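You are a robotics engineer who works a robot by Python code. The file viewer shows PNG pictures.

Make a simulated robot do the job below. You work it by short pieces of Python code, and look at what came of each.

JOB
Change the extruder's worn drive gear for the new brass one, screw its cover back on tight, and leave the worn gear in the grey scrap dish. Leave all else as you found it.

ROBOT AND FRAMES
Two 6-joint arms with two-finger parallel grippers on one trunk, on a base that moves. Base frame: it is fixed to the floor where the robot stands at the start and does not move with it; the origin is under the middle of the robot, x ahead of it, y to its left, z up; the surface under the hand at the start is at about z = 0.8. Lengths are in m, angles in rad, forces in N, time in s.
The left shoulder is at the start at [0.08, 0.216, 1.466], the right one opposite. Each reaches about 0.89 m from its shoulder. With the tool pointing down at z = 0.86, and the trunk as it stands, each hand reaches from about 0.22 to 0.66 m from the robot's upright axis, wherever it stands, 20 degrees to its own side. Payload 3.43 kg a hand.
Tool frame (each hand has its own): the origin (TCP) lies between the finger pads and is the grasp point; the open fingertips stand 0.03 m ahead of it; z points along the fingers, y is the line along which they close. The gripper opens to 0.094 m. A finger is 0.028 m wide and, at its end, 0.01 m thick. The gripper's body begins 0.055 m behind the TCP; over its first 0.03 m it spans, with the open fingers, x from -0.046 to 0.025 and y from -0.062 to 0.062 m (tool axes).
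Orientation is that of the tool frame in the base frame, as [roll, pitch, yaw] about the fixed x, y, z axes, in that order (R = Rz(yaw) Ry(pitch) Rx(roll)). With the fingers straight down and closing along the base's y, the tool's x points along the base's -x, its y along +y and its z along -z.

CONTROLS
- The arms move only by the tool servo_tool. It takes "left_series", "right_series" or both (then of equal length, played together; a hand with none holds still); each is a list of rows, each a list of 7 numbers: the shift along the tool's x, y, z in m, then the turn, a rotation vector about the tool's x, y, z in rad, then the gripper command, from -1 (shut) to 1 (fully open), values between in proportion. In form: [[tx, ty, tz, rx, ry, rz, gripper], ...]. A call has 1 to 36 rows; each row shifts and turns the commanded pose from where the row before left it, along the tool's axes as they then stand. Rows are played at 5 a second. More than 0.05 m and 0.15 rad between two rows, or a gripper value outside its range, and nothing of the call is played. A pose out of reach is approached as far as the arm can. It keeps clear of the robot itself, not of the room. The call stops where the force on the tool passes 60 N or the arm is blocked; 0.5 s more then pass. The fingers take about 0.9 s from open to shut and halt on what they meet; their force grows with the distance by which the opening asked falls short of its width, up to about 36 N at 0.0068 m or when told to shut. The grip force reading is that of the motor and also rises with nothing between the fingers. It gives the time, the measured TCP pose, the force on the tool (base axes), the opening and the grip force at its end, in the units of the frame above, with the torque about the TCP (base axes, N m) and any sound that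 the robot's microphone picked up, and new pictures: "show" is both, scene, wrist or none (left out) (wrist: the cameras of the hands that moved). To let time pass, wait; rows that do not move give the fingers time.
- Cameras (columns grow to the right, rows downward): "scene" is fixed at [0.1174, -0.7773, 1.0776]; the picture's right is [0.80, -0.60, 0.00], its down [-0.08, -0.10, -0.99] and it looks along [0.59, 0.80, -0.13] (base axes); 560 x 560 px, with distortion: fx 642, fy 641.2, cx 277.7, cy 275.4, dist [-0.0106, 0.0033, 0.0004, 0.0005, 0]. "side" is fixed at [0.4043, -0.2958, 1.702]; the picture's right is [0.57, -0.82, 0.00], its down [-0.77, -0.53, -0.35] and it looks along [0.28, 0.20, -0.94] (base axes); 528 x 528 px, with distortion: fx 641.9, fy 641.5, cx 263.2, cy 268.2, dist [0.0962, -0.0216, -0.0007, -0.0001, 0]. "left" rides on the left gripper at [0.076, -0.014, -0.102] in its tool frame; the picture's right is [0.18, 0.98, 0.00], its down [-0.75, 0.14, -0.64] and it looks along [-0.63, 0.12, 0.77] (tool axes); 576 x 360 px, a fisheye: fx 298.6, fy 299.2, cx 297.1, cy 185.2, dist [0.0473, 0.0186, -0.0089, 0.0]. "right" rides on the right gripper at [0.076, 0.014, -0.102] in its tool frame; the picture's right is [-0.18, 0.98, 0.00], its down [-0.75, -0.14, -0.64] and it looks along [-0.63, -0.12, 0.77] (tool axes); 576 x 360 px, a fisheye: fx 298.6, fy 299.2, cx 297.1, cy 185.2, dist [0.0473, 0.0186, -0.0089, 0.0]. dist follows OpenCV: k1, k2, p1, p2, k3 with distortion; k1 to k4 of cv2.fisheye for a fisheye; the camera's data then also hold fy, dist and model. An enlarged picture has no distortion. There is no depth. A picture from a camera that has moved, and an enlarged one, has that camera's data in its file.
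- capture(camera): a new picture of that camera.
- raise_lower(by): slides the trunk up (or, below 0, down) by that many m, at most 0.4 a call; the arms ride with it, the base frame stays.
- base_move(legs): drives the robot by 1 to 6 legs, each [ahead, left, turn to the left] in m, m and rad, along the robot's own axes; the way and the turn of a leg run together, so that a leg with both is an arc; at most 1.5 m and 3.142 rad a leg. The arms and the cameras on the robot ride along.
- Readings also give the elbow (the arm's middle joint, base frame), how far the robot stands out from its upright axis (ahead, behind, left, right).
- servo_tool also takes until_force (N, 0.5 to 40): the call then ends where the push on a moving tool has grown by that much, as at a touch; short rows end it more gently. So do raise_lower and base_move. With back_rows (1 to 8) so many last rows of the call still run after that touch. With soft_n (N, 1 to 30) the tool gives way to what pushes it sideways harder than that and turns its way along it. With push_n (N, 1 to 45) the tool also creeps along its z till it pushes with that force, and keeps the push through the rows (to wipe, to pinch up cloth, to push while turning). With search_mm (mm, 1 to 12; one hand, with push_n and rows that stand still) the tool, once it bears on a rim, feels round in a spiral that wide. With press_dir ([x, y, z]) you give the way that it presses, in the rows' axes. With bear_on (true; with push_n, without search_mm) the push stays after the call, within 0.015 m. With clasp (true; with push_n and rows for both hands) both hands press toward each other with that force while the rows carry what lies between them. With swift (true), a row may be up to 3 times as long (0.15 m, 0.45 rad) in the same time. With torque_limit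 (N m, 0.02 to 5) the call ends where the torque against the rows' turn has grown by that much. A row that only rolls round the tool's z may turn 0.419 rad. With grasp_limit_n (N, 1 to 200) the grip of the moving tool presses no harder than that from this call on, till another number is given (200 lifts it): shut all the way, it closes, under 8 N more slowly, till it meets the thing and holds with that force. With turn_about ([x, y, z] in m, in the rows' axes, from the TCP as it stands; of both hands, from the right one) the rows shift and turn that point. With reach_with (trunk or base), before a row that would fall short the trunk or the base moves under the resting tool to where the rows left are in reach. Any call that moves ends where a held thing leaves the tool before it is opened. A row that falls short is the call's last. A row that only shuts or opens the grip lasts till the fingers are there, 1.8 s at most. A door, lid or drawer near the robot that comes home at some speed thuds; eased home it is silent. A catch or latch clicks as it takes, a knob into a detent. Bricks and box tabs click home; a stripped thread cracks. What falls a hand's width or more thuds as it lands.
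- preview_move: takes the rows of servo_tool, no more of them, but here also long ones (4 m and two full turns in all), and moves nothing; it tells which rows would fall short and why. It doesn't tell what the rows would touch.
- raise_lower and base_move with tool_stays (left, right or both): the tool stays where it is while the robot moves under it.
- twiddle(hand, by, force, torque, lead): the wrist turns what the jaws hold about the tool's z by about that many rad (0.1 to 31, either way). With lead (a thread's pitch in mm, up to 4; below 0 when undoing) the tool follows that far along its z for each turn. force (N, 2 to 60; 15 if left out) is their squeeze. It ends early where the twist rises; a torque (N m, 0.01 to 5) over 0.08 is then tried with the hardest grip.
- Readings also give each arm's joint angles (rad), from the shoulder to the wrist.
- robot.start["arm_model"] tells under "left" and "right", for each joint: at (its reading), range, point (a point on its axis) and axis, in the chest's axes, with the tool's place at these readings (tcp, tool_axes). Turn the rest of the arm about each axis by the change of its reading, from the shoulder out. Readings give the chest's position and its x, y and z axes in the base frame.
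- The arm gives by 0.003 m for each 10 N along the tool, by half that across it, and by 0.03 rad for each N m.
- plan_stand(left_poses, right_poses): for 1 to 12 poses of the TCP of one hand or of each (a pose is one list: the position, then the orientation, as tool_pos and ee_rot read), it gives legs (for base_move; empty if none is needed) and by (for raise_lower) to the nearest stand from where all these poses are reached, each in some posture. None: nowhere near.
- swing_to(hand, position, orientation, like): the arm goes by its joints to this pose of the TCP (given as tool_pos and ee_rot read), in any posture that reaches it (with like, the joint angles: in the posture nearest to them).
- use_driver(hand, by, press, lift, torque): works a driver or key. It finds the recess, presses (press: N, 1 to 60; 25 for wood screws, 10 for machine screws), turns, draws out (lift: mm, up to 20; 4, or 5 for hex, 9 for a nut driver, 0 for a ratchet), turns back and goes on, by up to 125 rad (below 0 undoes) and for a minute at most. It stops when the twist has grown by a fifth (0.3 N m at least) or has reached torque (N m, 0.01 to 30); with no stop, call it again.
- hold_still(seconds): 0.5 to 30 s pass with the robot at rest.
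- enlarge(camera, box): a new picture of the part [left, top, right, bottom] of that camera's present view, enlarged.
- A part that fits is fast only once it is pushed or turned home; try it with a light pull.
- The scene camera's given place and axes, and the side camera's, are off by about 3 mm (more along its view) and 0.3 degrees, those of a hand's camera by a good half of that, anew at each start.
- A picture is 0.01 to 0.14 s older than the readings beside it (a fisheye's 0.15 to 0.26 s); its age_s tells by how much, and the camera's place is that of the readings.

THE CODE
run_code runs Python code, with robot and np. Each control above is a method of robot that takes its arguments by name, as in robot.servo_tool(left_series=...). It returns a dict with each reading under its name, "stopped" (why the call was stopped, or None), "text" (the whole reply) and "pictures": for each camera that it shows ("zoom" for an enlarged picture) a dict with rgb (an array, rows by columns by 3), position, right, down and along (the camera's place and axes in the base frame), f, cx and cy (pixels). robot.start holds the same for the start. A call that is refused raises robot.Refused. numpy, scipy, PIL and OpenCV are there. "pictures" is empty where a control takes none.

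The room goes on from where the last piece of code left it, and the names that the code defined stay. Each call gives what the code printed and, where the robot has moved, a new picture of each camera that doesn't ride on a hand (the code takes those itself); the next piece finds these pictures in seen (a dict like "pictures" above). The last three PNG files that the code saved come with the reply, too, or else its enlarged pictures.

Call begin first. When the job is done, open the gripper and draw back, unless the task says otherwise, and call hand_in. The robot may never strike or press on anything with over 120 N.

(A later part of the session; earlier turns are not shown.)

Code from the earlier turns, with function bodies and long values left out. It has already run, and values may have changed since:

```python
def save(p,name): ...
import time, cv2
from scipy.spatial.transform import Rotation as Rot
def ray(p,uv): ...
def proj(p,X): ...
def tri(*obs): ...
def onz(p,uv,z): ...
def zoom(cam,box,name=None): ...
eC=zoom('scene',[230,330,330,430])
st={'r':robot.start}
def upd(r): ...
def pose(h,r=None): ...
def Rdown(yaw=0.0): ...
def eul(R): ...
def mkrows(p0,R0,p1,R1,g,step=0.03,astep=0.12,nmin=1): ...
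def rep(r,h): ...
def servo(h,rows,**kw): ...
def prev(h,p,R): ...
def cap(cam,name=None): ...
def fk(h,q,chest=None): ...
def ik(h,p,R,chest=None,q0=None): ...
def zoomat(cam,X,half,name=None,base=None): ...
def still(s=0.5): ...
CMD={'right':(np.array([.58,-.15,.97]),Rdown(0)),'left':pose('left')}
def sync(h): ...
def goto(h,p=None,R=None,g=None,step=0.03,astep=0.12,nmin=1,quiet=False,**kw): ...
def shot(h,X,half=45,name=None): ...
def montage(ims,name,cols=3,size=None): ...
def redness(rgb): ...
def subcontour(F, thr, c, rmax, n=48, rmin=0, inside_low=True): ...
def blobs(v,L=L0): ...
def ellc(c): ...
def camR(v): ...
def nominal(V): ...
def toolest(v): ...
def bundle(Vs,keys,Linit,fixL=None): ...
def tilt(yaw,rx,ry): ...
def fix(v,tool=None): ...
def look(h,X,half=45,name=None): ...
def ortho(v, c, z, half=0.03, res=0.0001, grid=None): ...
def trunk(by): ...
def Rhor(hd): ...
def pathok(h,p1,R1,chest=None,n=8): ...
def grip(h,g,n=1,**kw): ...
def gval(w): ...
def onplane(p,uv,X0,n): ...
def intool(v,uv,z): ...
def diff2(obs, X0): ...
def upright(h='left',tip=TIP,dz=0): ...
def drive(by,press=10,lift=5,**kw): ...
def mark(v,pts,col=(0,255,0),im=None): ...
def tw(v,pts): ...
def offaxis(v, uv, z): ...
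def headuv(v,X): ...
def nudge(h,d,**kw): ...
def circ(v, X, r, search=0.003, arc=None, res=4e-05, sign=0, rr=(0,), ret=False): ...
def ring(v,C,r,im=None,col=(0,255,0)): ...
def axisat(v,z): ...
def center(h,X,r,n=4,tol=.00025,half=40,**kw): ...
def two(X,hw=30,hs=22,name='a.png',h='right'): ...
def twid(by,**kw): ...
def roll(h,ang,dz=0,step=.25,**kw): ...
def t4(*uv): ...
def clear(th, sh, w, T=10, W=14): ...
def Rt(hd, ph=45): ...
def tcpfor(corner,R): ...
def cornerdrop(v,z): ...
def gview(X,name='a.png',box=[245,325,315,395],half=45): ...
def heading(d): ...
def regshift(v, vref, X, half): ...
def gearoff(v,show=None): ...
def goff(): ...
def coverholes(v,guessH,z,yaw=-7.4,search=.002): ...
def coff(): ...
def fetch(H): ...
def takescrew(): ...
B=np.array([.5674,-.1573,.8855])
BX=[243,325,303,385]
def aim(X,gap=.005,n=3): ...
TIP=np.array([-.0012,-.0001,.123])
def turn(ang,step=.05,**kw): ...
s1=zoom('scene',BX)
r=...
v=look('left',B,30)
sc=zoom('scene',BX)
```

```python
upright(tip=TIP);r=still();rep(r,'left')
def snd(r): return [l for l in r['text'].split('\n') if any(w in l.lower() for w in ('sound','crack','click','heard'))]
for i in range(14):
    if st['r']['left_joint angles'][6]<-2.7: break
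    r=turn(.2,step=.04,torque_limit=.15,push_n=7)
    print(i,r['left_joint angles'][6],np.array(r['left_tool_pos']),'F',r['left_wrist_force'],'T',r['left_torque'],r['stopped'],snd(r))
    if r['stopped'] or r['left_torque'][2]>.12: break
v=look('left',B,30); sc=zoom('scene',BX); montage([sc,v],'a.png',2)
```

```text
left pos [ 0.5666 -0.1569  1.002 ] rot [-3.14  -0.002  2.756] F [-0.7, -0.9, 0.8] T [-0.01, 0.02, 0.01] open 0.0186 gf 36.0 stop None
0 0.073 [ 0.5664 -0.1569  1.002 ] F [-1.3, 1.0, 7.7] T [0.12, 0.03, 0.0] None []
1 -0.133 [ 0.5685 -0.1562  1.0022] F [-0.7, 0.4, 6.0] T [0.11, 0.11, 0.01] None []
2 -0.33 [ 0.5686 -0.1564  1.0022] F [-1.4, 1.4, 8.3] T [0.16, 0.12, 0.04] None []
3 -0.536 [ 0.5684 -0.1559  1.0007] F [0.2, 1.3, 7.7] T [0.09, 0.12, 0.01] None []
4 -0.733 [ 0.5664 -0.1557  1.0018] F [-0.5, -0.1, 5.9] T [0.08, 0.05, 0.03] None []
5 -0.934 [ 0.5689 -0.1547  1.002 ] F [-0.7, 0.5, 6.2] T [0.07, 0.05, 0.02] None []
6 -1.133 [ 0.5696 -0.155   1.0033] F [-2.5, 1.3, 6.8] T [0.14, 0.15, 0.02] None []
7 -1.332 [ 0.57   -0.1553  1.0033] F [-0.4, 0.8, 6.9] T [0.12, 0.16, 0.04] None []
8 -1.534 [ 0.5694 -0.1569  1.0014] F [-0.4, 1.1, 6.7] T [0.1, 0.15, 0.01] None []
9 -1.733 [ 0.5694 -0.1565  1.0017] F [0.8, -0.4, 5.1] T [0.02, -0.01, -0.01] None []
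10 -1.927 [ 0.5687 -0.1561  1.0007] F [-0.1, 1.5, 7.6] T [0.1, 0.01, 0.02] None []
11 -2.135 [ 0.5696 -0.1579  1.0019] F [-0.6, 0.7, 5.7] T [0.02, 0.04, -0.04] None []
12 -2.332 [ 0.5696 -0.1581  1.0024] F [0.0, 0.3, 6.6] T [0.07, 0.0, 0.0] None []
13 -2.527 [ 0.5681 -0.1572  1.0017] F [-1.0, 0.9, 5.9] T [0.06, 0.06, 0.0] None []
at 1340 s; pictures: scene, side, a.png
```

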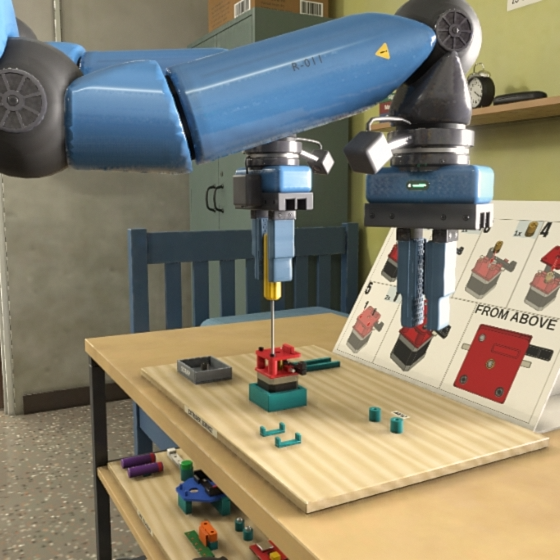

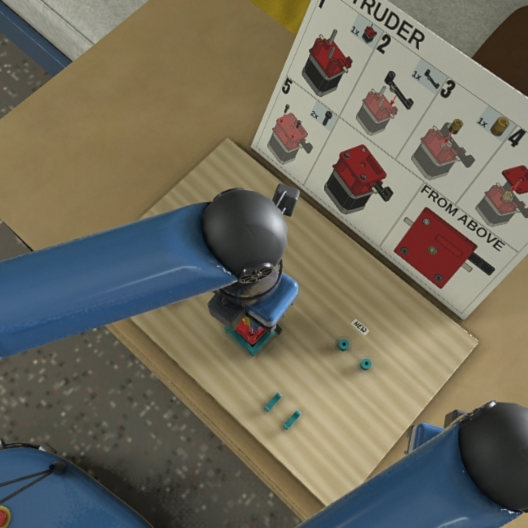

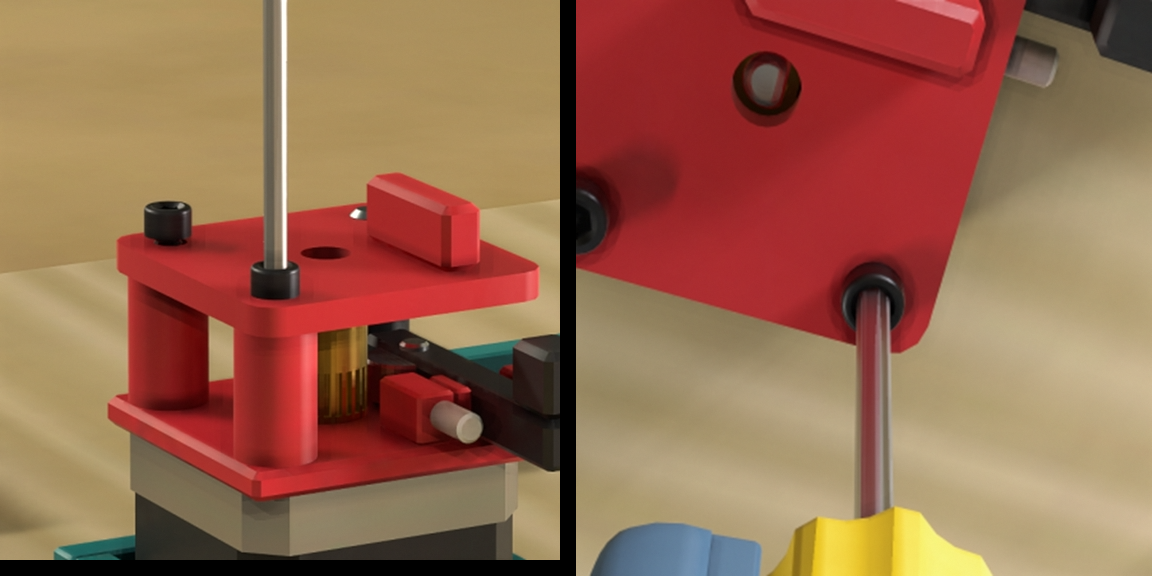

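```python
print(st['r']['text'][:200])
turn(-.06,step=.03)
r=nudge('left',[0,0,.014],step=.001);r=still();rep(r,'left')
z=zoom('scene',[233,330,333,430])
def crop(p,x0,y0,w,h,k=6): return cv2.resize(p['rgb'][y0:y0+h,x0:x0+w],None,fx=k,fy=k,interpolation=cv2.INTER_CUBIC)
def tm(a,b,box,m=14):
    x0,y0,x1,y1=box;k=4
    T=cv2.resize(a['rgb'][y0:y1,x0:x1],None,fx=k,fy=k,interpolation=cv2.INTER_CUBIC);I=cv2.resize(b['rgb'][y0-m:y1+m,x0-m:x1+m],None,fx=k,fy=k,interpolation=cv2.INTER_CUBIC)
    s=cv2.matchTemplate(I,T,cv2.TM_CCOEFF_NORMED);j,i=np.unravel_index(s.argmax(),s.shape);return (i/k-m,j/k-m,round(float(s.max()),2))
def heads(z):
    for n,b in dict(headB=(200,126,240,144),headA=(136,96,176,114),coverfront=(190,155,260,180),coverleft=(118,112,145,142),basefront=(185,255,245,280),rib=(270,76,345,100)).items(): print(n,tm(eC,z,b))
heads(z)
montage([crop(eC,115,85,140,100),crop(z,115,85,140,100)],'a.png',2)
```

```text
t: 1340.4
left_tool_pos: [0.5681, -0.1572, 1.0017]
left_ee_rot: [3.14, -0.007, -0.037]
left_wrist_force: [-1.0, 0.9, 5.9]
left_mean force: [-0.48, 0.41, 7.15]
left_torque: [0.06, 0.06, 0.0]
left_openi
left pos [ 0.5692 -0.158   1.0111] rot [-3.139 -0.002  0.018] F [0.3, -1.2, 0.0] T [0.02, 0.03, 0.01] open 0.0186 gf 36.2 stop None
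    err mm [-1.2  0.4 -4.4] ang 0.0
left pos [ 0.5691 -0.1579  1.0108] rot [-3.139  0.     0.018] F [-0.4, -0.3, -0.1] T [0.02, 0.0, 0.01] open 0.0186 gf 36.0 stop None
headB (np.float64(1.75), np.float64(-2.5), 0.98)
headA (np.float64(0.75), np.float64(-7.75), 0.98)
coverfront (np.float64(2.0), np.float64(-2.75), 0.95)
coverleft (np.float64(1.75), np.float64(-3.0), 0.97)
basefront (np.float64(1.75), np.float64(-3.0), 1.0)
rib (np.float64(2.0), np.float64(-3.25), 0.99)
at 1345 s; pictures: scene, side, a.png
```

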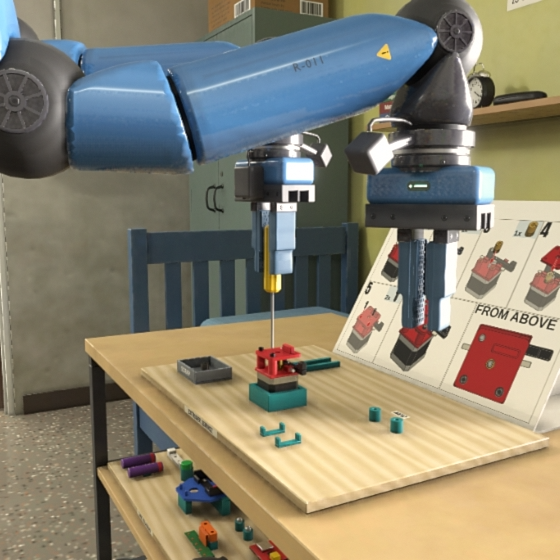

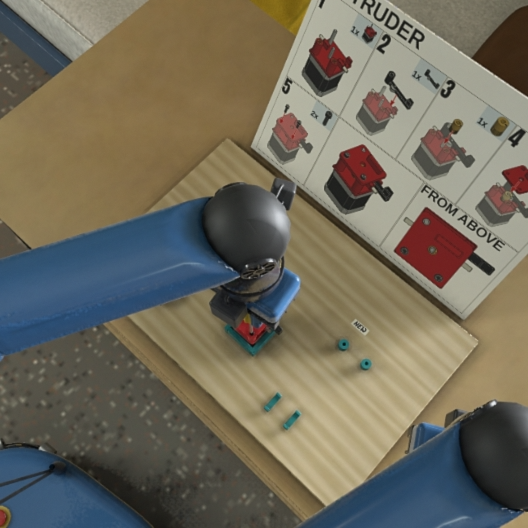

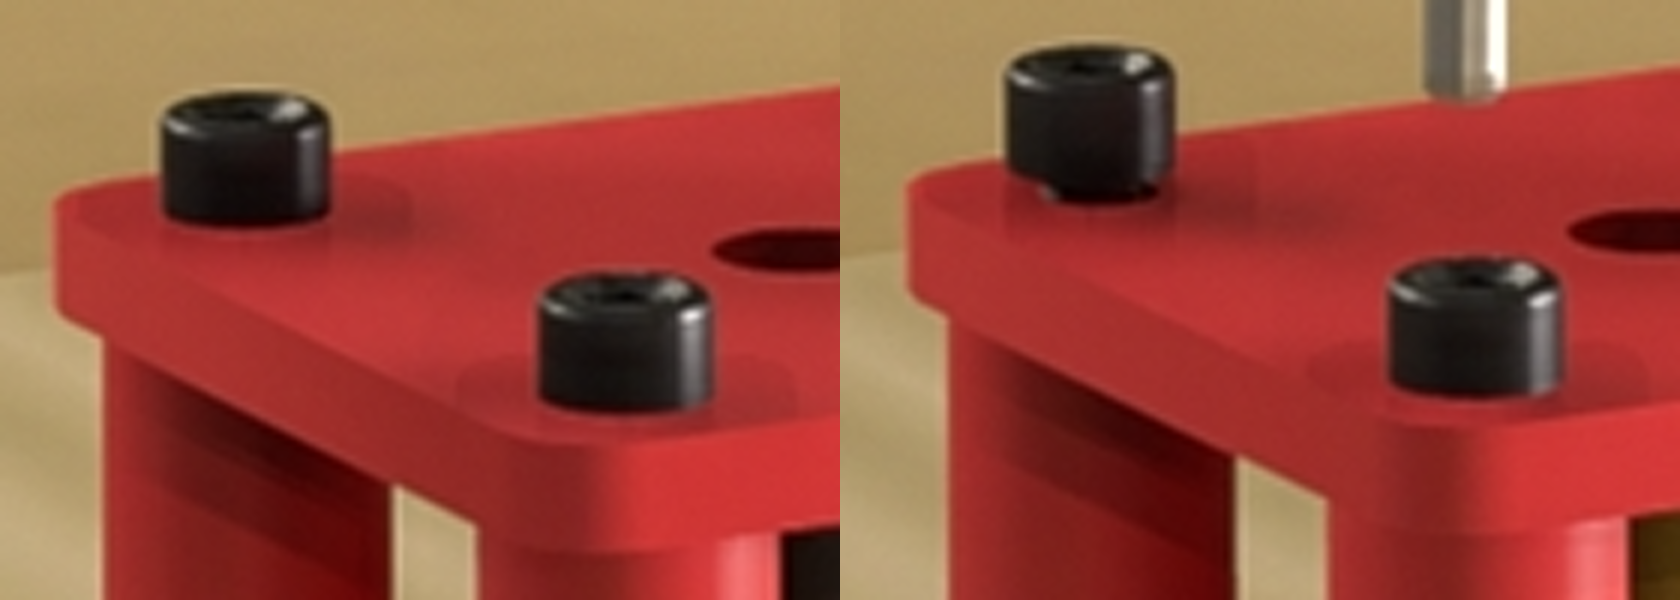

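```python
def aim2(X,gap=.003,n=4,tol=.0004):
    X=np.array(X,float)
    for i in range(n):
        still();v=look('left',X,30);C=circ(v,X,.0031,search=.003,arc=130,sign=1);t=tw(v,[TIP])[0];d=C-t
        print('  tip off',np.round(d*1000,2))
        if np.linalg.norm(d[:2])<tol and abs(-d[2]-gap)<.0015: break
        if i<n-1: nudge('left',[d[0]*.7,d[1]*.7,d[2]+gap],nmin=2)
    return ring(v,C,.0031,mark(v,[t])),zoom('scene',BX),C,d
def windback(ang):
    p,R=CMD['left'];ax=np.cross(R[:,2],[0,0,-1.]);R=Rot.from_rotvec(ax).as_matrix()@R
    tipw=p+CMD['left'][1]@TIP
    for k in (1,2,3):
        Rk=Rot.from_euler('z',ang*k/3).as_matrix()@R;goto('left',tipw-Rk@TIP,Rk,astep=.14,quiet=True)
sync('left');nudge('left',[0,0,.002])
vb=look('left',B,14)
windback(np.radians(300));print(st['r']['left_joint angles'])
im,s0,C,d=aim2(B,gap=.004)
montage([vb,im,s0],'a.png',3)
```

```text
[-0.651, 0.84, 0.0, 0.801, 0.002, -1.637, 2.759]
  tip off [ 0.47 -0.28 -8.81]
  tip off [ 0.1  -2.14 -3.62]
  tip off [-0.23  0.78 -4.88]
  tip off [ 1.38 -1.11 -4.95]
at 1359 s; pictures: scene, side, a.png
```

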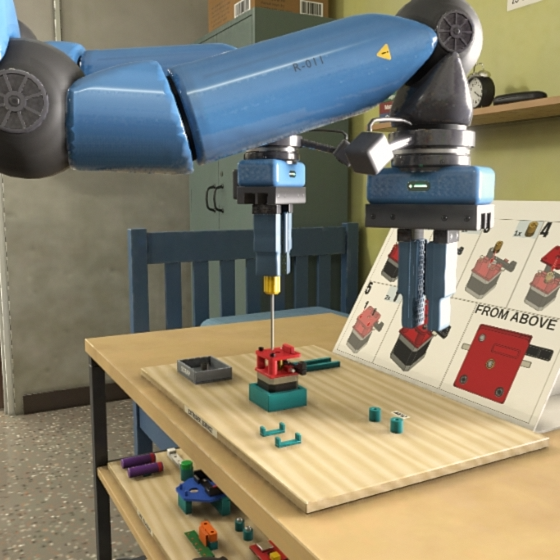

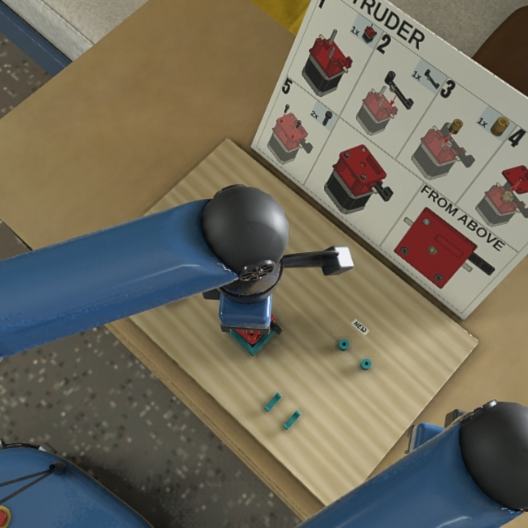

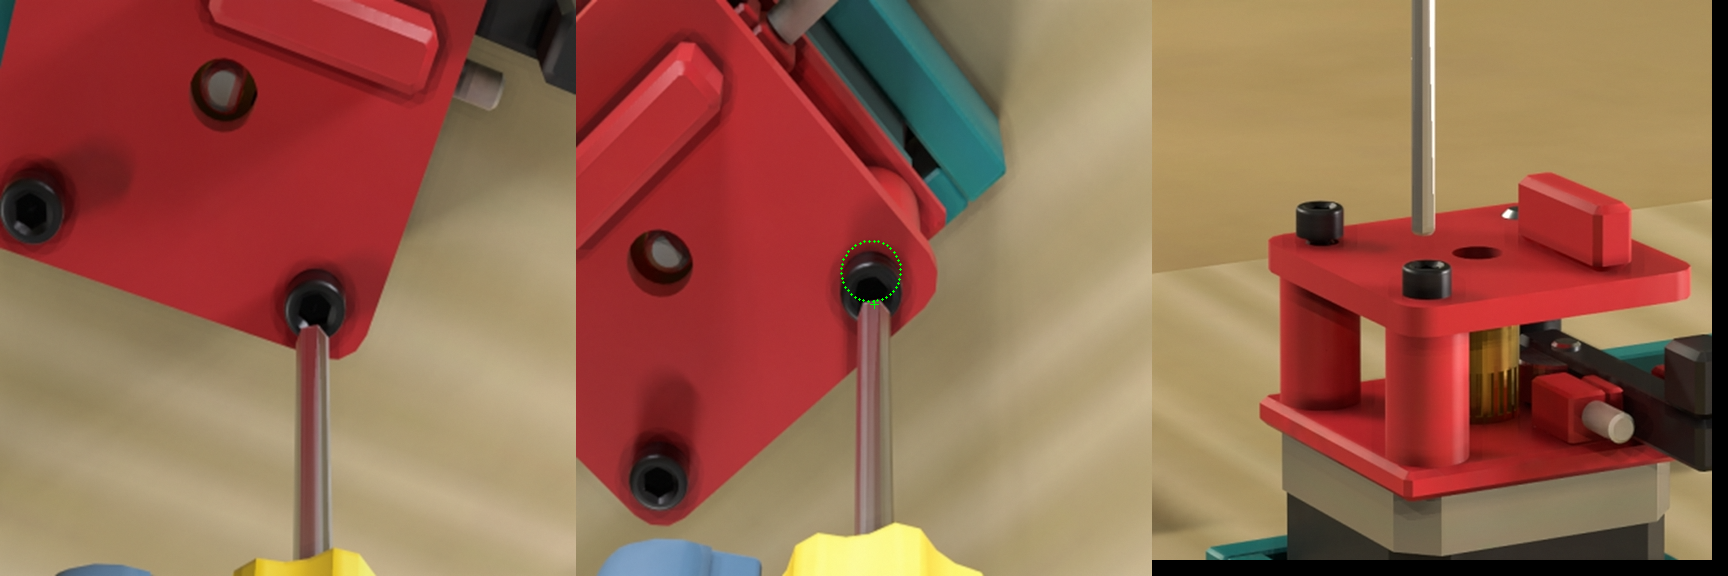

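```python
v=look('left',B,30)
d,e=diff2([(v,(298,306),(295,291)),(s0,(271.5,232),(275,266))],B);print(d,e)
r=nudge('left',[-d[0],-d[1],-.009],step=.0008,until_force=4,quiet=False);r=still();rep(r,'left')
v=look('left',B,30); sc=zoom('scene',BX); montage([sc,v],'a.png',2)
```

```text
[-0.0004 -0.0001  0.0046] [0.19, 0.19]
left pos [ 0.5688 -0.1593  1.0041] rot [ 3.14  -0.002 -1.034] F [0.1, -1.0, 0.9] T [0.03, 0.0, -0.01] open 0.0186 gf 36.2 stop stopped in row 12 (left hand): the force on the tool changed by as much as was asked; the commanded pose now lies on the row's line, as far along as the tool got
    err mm [-0.2  0.3  5.6] ang 0.0054
left pos [ 0.5688 -0.1593  1.0041] rot [ 3.14  -0.002 -1.034] F [0.3, -0.4, 1.5] T [0.04, 0.02, -0.03] open 0.0186 gf 35.9 stop None
at 1362 s; pictures: scene, side, a.png
```

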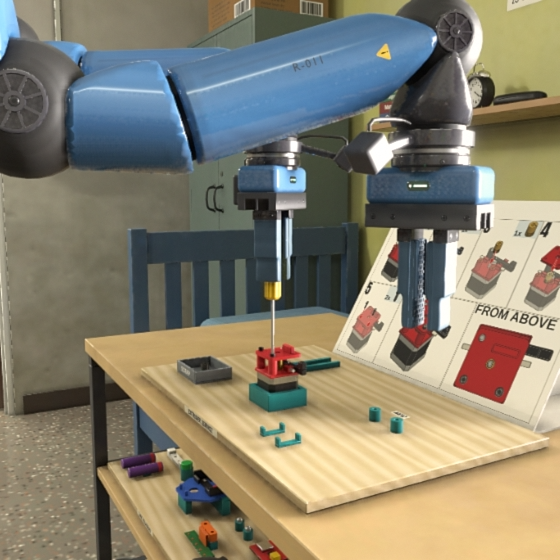

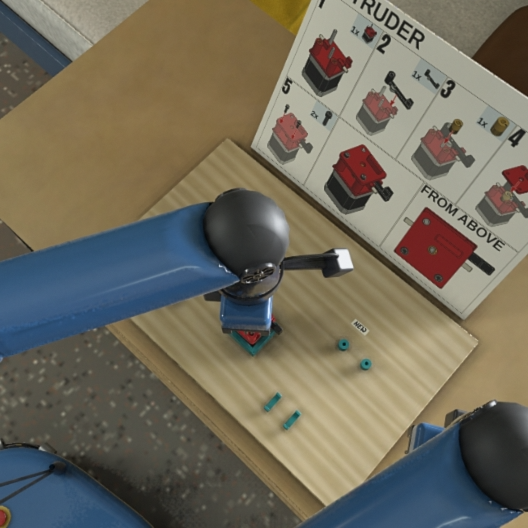

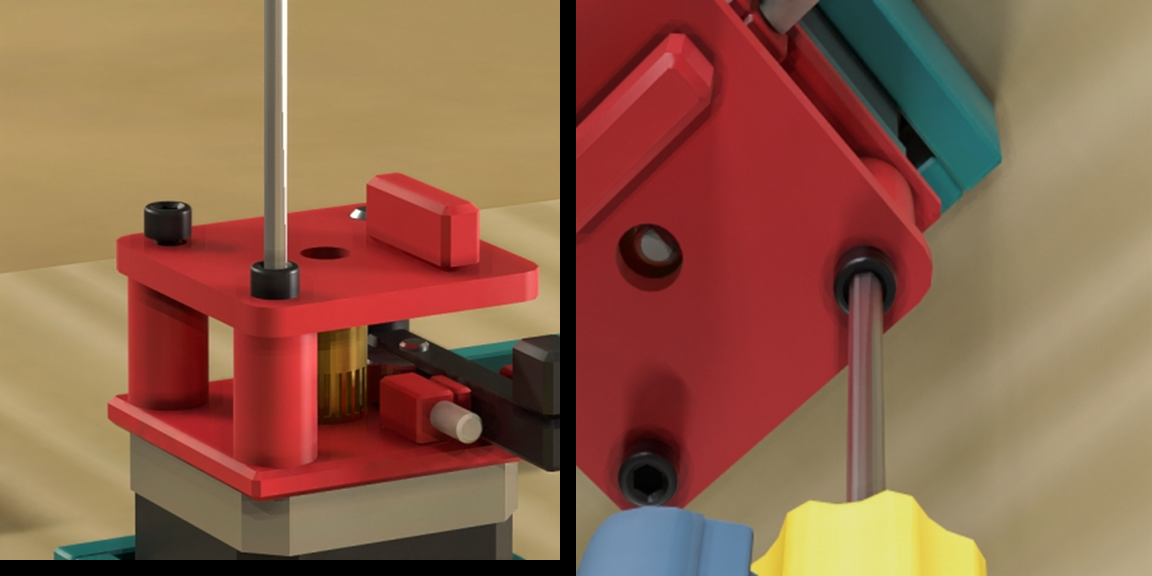

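```python
def handlez():
    z=zoom('scene',[255,280,291,316]);f=z['rgb'].astype(float);m=(f[...,0]-f[...,2]>70)&(f[...,1]-f[...,2]>45)&(f[...,2]<70)
    rows=np.where(m.sum(1)>40)[0];return round(rows.max()*.082,2) if len(rows) else None
def tighten(n=26,lim=.12,step=.2):
    for i in range(n):
        if st['r']['left_joint angles'][6]<-2.75: print('wrist at end');break
        r=turn(step,step=.04,torque_limit=.15,push_n=7)
        print(i,r['left_joint angles'][6],np.array(r['left_tool_pos']),'hz',handlez(),'F',r.get('left_mean force'),'T',r['left_torque'],r['stopped'],snd(r))
        if r['stopped'] or r['left_torque'][2]>lim: break
print(handlez())
tighten(14)
v=look('left',B,30); sc=zoom('scene',BX); montage([sc,v],'a.png',2)
```

```text
25.17
0 2.566 [ 0.5684 -0.1606  1.0032] hz 25.34 F [0.17, 1.23, 6.75] T [0.11, 0.03, 0.04] None []
1 2.367 [ 0.5694 -0.1587  1.0021] hz 25.09 F [-0.98, 0.85, 6.94] T [0.06, 0.07, 0.0] None []
2 2.169 [ 0.5671 -0.1583  1.0022] hz 25.26 F [-1.06, 0.52, 6.63] T [0.12, 0.12, 0.03] None []
3 1.969 [ 0.5676 -0.1585  1.0025] hz 25.34 F [-0.86, 0.56, 6.0] T [0.1, 0.07, -0.02] None []
4 1.766 [ 0.5678 -0.1581  1.0025] hz 25.26 F [-0.89, 0.48, 6.4] T [0.09, 0.1, 0.03] None []
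5 1.567 [ 0.5666 -0.1583  1.0022] hz 25.34 F [-1.08, 0.5, 6.01] T [0.12, 0.11, 0.02] None []
6 1.367 [ 0.5668 -0.1579  1.0022] hz 25.34 F [-0.56, 0.52, 6.71] T [0.11, 0.11, -0.01] None []
7 1.173 [ 0.5663 -0.1579  1.0022] hz 25.34 F [-0.42, 0.76, 6.6] T [0.07, 0.05, 0.01] None []
8 0.97 [ 0.5667 -0.1581  1.002 ] hz 25.17 F [-0.41, 0.82, 6.97] T [0.07, 0.08, 0.03] None []
9 0.77 [ 0.5657 -0.1579  1.0025] hz 25.26 F [0.05, 0.77, 7.16] T [0.01, 0.0, 0.01] None []
10 0.565 [ 0.5676 -0.1571  1.0029] hz 25.26 F [-0.7, 0.75, 5.96] T [0.07, 0.07, 0.04] None []
11 0.37 [ 0.5671 -0.1569  1.0029] hz 25.26 F [-0.15, 0.7, 6.53] T [0.04, 0.09, 0.03] None []
12 0.173 [ 0.5657 -0.1578  1.002 ] hz 25.26 F [-0.62, 0.6, 6.74] T [0.13, 0.08, -0.01] None []
13 -0.033 [ 0.5672 -0.1575  1.0017] hz 25.09 F [-0.81, 0.83, 6.81] T [0.08, 0.12, 0.0] None []
at 1385 s; pictures: scene, side, a.png
```

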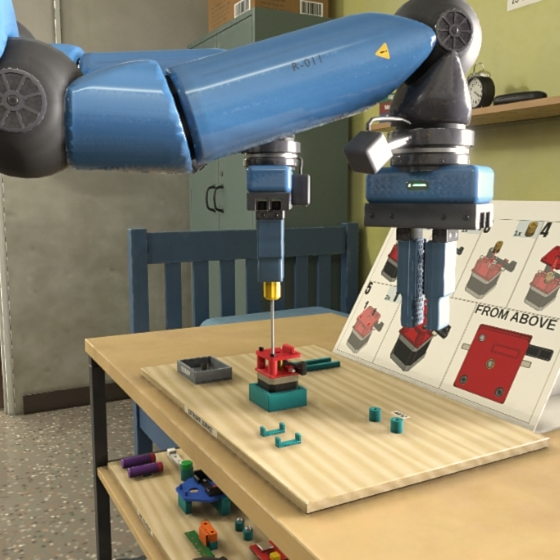

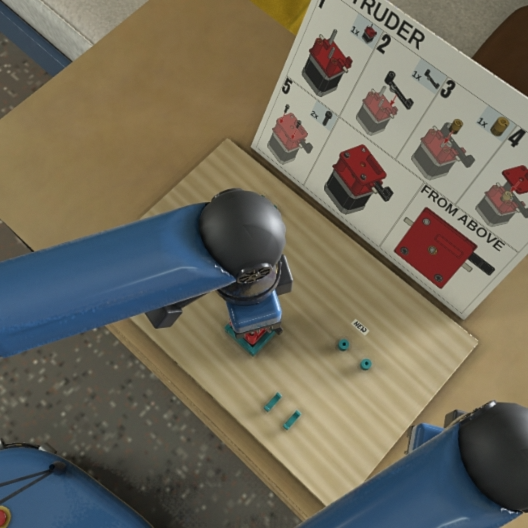

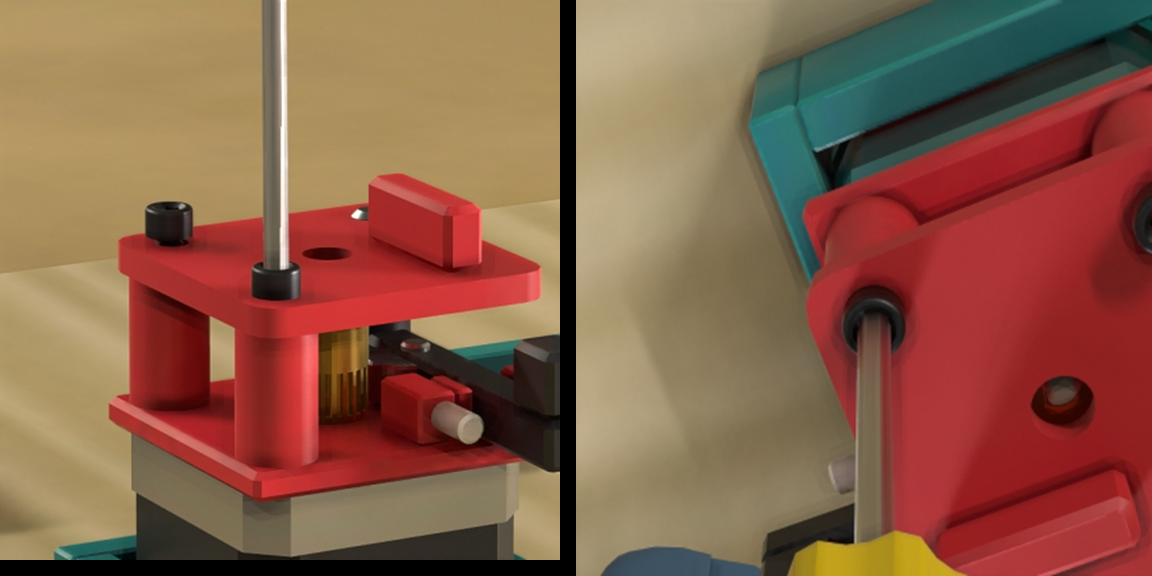

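```python
z_in=zoom('scene',[233,330,333,430])
turn(-.06,step=.03)
r=nudge('left',[0,0,.016],step=.001);r=still();rep(r,'left')
z2=zoom('scene',[233,330,333,430]);heads(z2)
v=look('left',B,14)
montage([crop(eC,185,115,70,60,8),crop(z,185,112,70,60,8),crop(z2,185,112,70,60,8)],'a.png',3)
montage([vb,v],'b.png',2)
```

```text
left pos [ 0.5674 -0.1576  1.0129] rot [3.138 0.003 2.511] F [0.4, 2.2, -4.3] T [0.19, -0.07, -0.03] open 0.0186 gf 36.0 stop None
    err mm [ 1.9 -0.2 -5.9] ang 0.005
left pos [ 0.5674 -0.1577  1.0129] rot [3.138 0.003 2.511] F [0.2, 1.6, -4.6] T [0.17, 0.01, 0.01] open 0.0186 gf 36.0 stop None
headB (np.float64(0.25), np.float64(-5.25), 0.5)
headA (np.float64(0.5), np.float64(-0.75), 0.66)
coverfront (np.float64(4.75), np.float64(2.0), 0.4)
coverleft (np.float64(11.5), np.float64(-4.25), 0.77)
basefront (np.float64(8.0), np.float64(14.0), 0.13)
rib (np.float64(14.0), np.float64(-13.0), 0.39)
at 1390 s; pictures: scene, side, a.png, b.png
```

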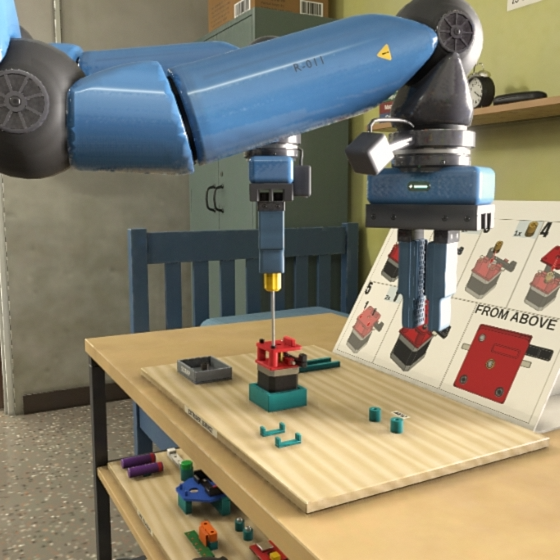

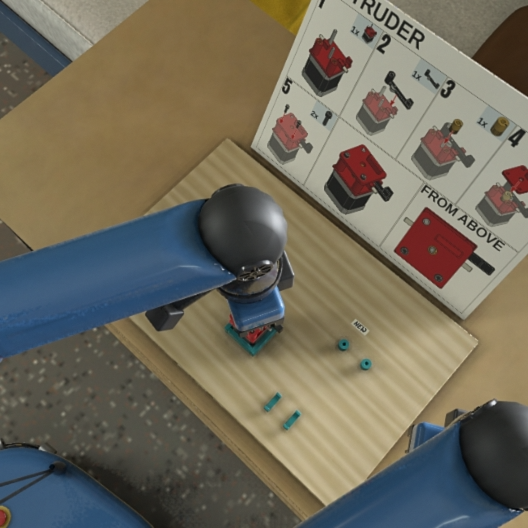

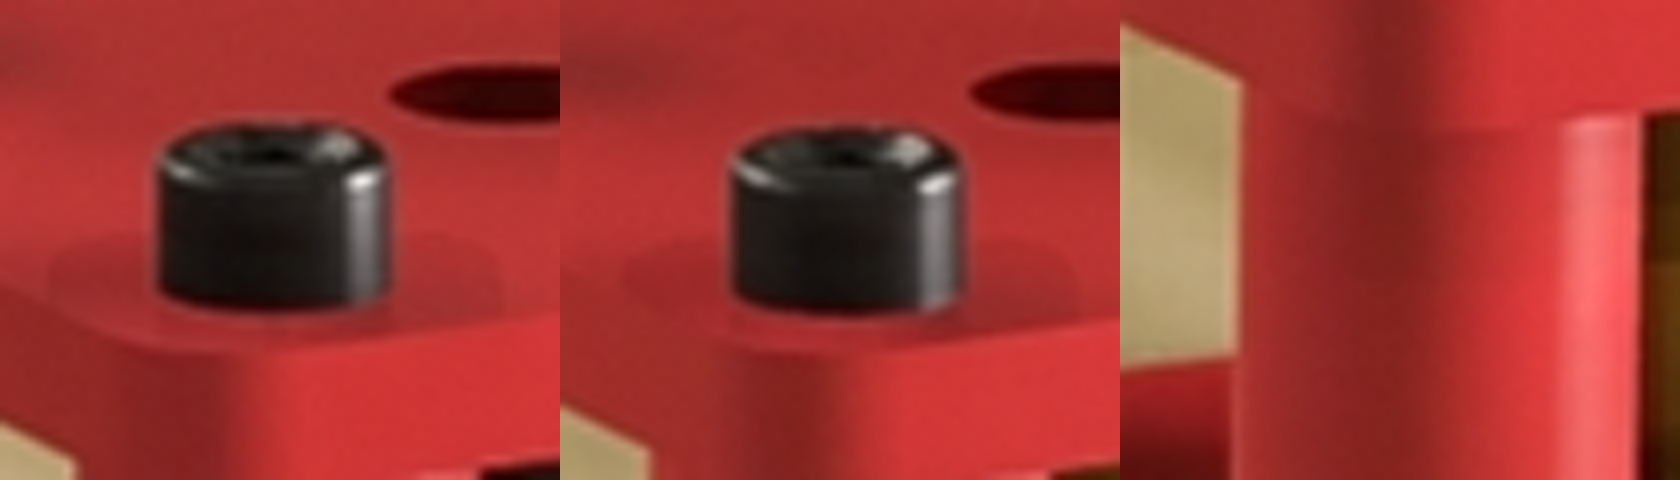

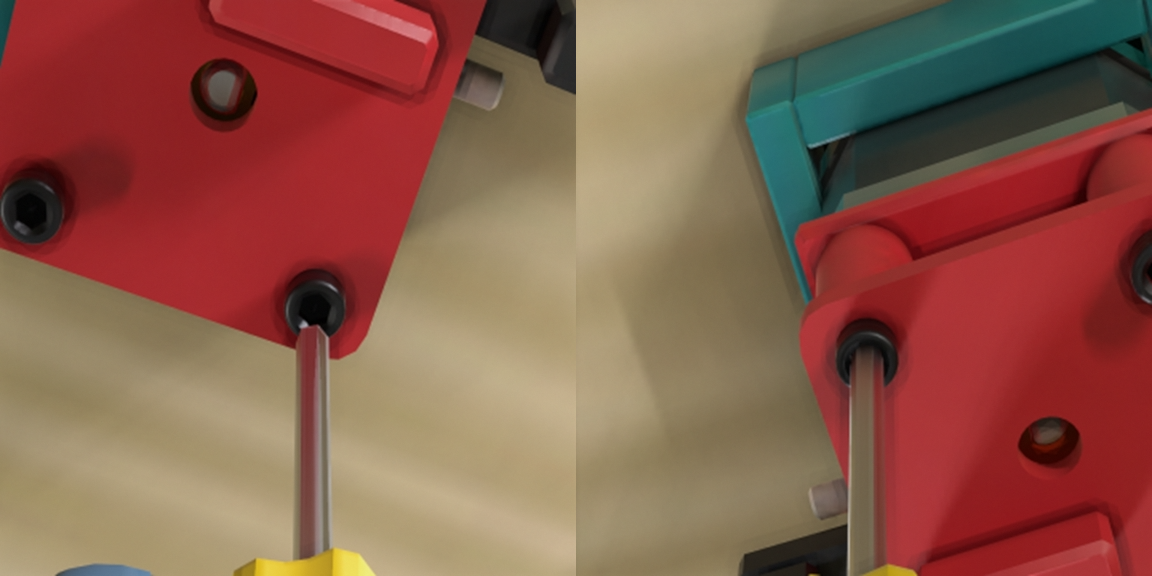

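```python
sync('left')
for i in range(12):
    r=nudge('left',[0,0,-.002],step=.0007);r=still()
    print(np.array(r['left_tool_pos']),r['left_wrist_force'],r['left_torque'],snd(r))
    if r['left_wrist_force'][2]>1.5: break
sync('left')
z3=zoom('scene',[233,330,333,430]);heads(z3);print('before lift');heads(z_in)
montage([crop(eC,185,115,70,60,8),crop(z,185,112,70,60,8),crop(z3,185,112,70,60,8)],'a.png',3)
```

```text
[ 0.5662 -0.1576  1.011 ] [0.1, 0.7, -2.6] [0.11, -0.05, 0.02] []
[ 0.567  -0.157   1.0091] [0.3, 0.8, -2.7] [0.08, -0.08, 0.03] []
[ 0.5667 -0.1569  1.0064] [0.9, 0.6, -3.7] [0.08, -0.06, -0.02] []
[ 0.5663 -0.1576  1.0045] [0.2, 1.2, -3.0] [0.08, -0.08, -0.01] []
[ 0.5669 -0.1576  1.002 ] [0.6, 0.3, -2.0] [0.07, 0.01, 0.0] []
[ 0.5666 -0.1574  1.0016] [-0.3, 0.8, 1.0] [0.07, 0.13, -0.01] []
[ 0.5668 -0.1576  1.0015] [-1.6, 1.5, 5.0] [0.12, 0.15, 0.0] []
headB (np.float64(0.75), np.float64(-1.5), 0.69)
headA (np.float64(0.0), np.float64(-7.25), 0.98)
coverfront (np.float64(1.5), np.float64(-1.75), 0.94)
coverleft (np.float64(0.75), np.float64(-2.0), 0.97)
basefront (np.float64(1.25), np.float64(-2.25), 0.99)
rib (np.float64(1.0), np.float64(-2.75), 0.99)
before lift
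headB (np.float64(2.75), np.float64(3.75), 0.62)
headA (np.float64(1.5), np.float64(-7.5), 0.97)
coverfront (np.float64(2.75), np.float64(-2.0), 0.94)
coverleft (np.float64(2.75), np.float64(-2.5), 0.96)
basefront (np.float64(2.5), np.float64(-2.75), 0.99)
rib (np.float64(3.0), np.float64(-3.0), 0.99)
at 1399 s; pictures: scene, side, a.png
```

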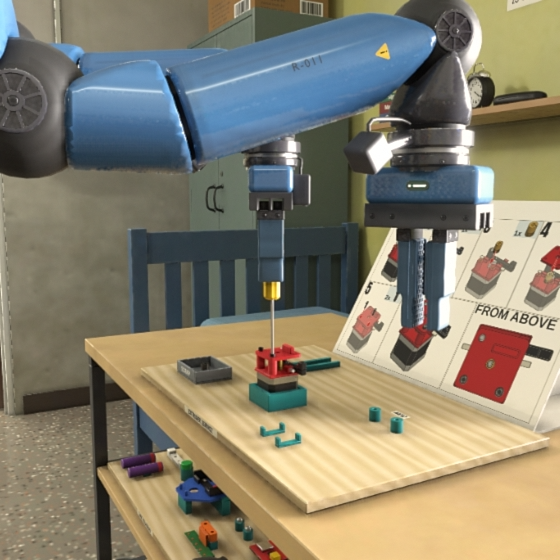

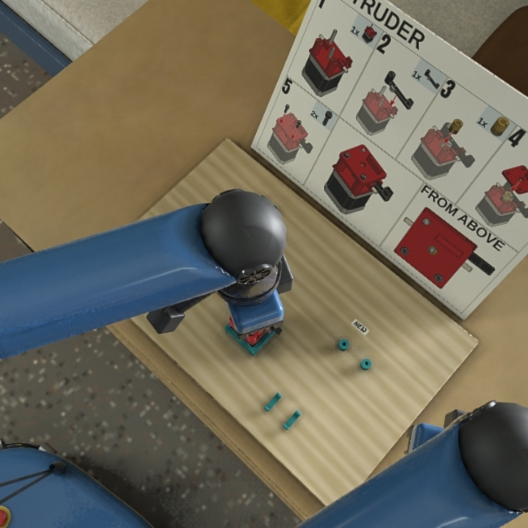

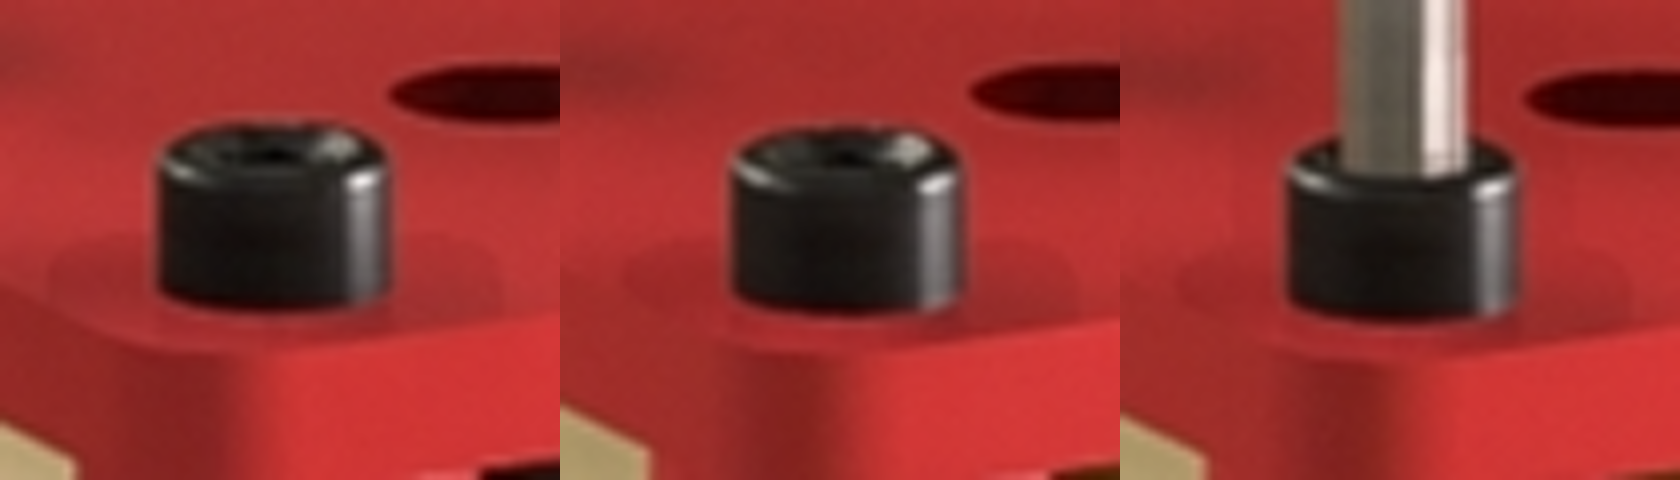

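```python
LOG=[]
_upd=upd
def upd(r):
    st['r']=r; LOG.append(r['text'])
    known=('t:','left_','right_','left joints','right joints','trunk travel','robot x','stands out','chest ')
    for l in r['text'].split('\n'):
        if not l.startswith(known) and not l.startswith('stopped') and l.strip(): print('   [extra]',l[:200])
    return r
def unbit():
    # relieve the side load, then draw out in small steps
    for i in range(3):
        r=still(1);T=np.array(r['left_torque']);F=np.array([-T[1],T[0]])/.123
        print('  side',np.round(F,2),r['left_wrist_force'])
        if np.linalg.norm(F)<.45: break
        nudge('left',[F[0]*.0006,F[1]*.0006,0],nmin=2)
    for i in range(8):
        s=1 if i%2 else -1
        r=servo('left',[[0,0,-.0004,0,0,.03*s,-1],[0,0,-.0004,0,0,-.03*s,-1],[0,0,-.0004,0,0,0,-1],[0,0,0,0,0,0,-1],[0,0,0,0,0,0,-1]]);r=still()
        f=r['left_wrist_force'];print('  out',i,r['left_tool_pos'][2],f,r['left_torque'])
        if f[2]<-2.5:
            sync('left');nudge('left',[0,0,-.002]);return False
    sync('left');return True
ok=unbit();print(ok)
z4=zoom('scene',[233,330,333,430]);heads(z4);v=look('left',B,14);montage([vb,v,z4],'a.png',3)
```

```text
side [-1.46  1.06] [-2.2, 1.3, 4.9]
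  side [-0.33  0.16] [-0.2, 0.4, 4.3]
  out 0 1.0028 [-0.4, -0.4, 2.7] [0.03, 0.05, 0.0]
  out 1 1.0029 [-0.1, 0.4, 1.3] [-0.04, 0.04, -0.04]
  out 2 1.0026 [-1.1, 0.8, -3.0] [0.05, 0.0, -0.02]
False
headB (np.float64(1.0), np.float64(-1.75), 0.68)
headA (np.float64(0.0), np.float64(-7.25), 0.98)
coverfront (np.float64(1.75), np.float64(-2.0), 0.94)
coverleft (np.float64(1.0), np.float64(-2.25), 0.97)
basefront (np.float64(1.25), np.float64(-2.5), 0.99)
rib (np.float64(1.25), np.float64(-2.75), 0.98)
at 1408 s; pictures: scene, side, a.png
```

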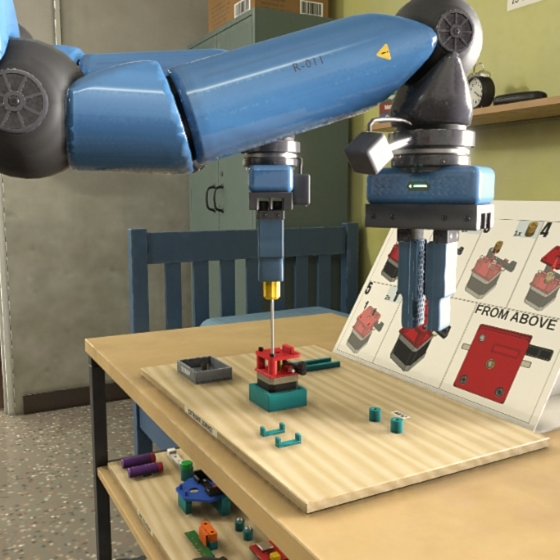

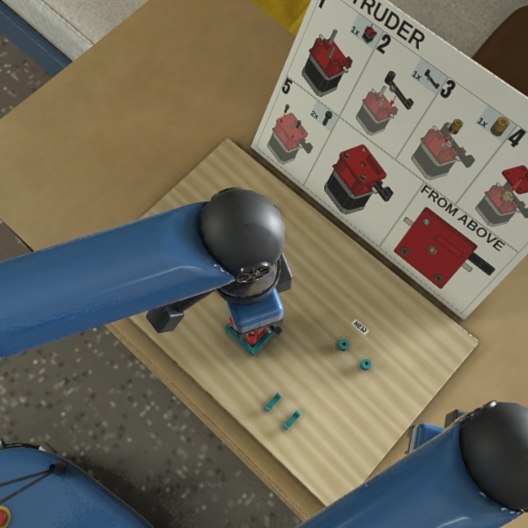

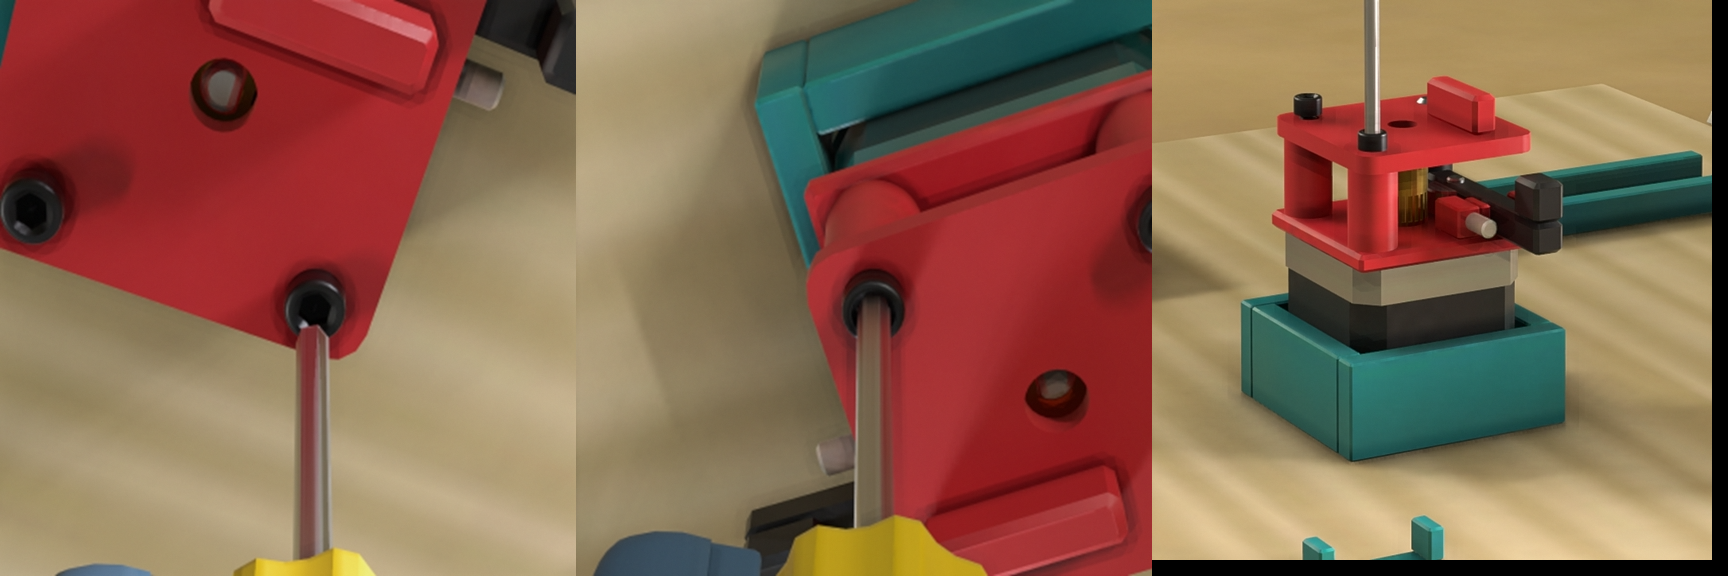

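```python
print(st['r']['left_joint angles'])
q7=st['r']['left_joint angles'][6]
turn(q7+.382,step=.04);print(st['r']['left_joint angles'])
ok=unbit();print(ok)
z4=zoom('scene',[233,330,333,430]);heads(z4);v=look('left',B,14)
def hexview(v,X):
    O=ortho(v,X,X[2],.005,.00002).astype(float);O=np.clip(O*2.5,0,255).astype(np.uint8);return O
montage([hexview(vb,B+[.0005,-.001,0]),hexview(v,B+[.0005,-.001,0]),z4],'a.png',3)
```

```text
[-0.649, 0.836, 0.0, 0.771, 0.005, -1.606, 0.026]
[-0.648, 0.841, 0.0, 0.763, 0.007, -1.604, -0.389]
  side [-0.98 -0.33] [-0.8, -0.5, 3.3]
  side [-0.73 -0.16] [-0.2, -0.3, 3.2]
  side [-0.81 -0.65] [-0.3, -0.3, 3.4]
  out 0 1.0033 [1.4, 0.7, 1.0] [0.06, -0.15, 0.0]
  out 1 1.0034 [0.9, -0.1, -0.8] [0.06, -0.23, 0.0]
  out 2 1.0055 [0.7, 0.9, -0.6] [0.0, 0.02, 0.01]
  out 3 1.0058 [0.6, 0.0, -0.1] [0.01, 0.0, 0.01]
  out 4 1.0074 [-0.2, -0.6, 1.0] [0.0, -0.02, 0.03]
  out 5 1.0088 [0.5, -0.2, -0.1] [0.04, 0.01, 0.0]
  out 6 1.0102 [0.4, 0.5, 0.6] [-0.01, -0.02, -0.01]
  out 7 1.012 [-0.3, 1.1, -0.6] [0.02, 0.02, 0.02]
True
headB (np.float64(0.5), np.float64(-2.0), 0.98)
headA (np.float64(-0.5), np.float64(-7.25), 0.98)
coverfront (np.float64(0.75), np.float64(-2.0), 0.95)
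coverleft (np.float64(0.5), np.float64(-2.25), 0.96)
basefront (np.float64(0.5), np.float64(-2.25), 0.99)
rib (np.float64(0.75), np.float64(-2.75), 0.97)
at 1429 s; pictures: scene, side, a.png
```

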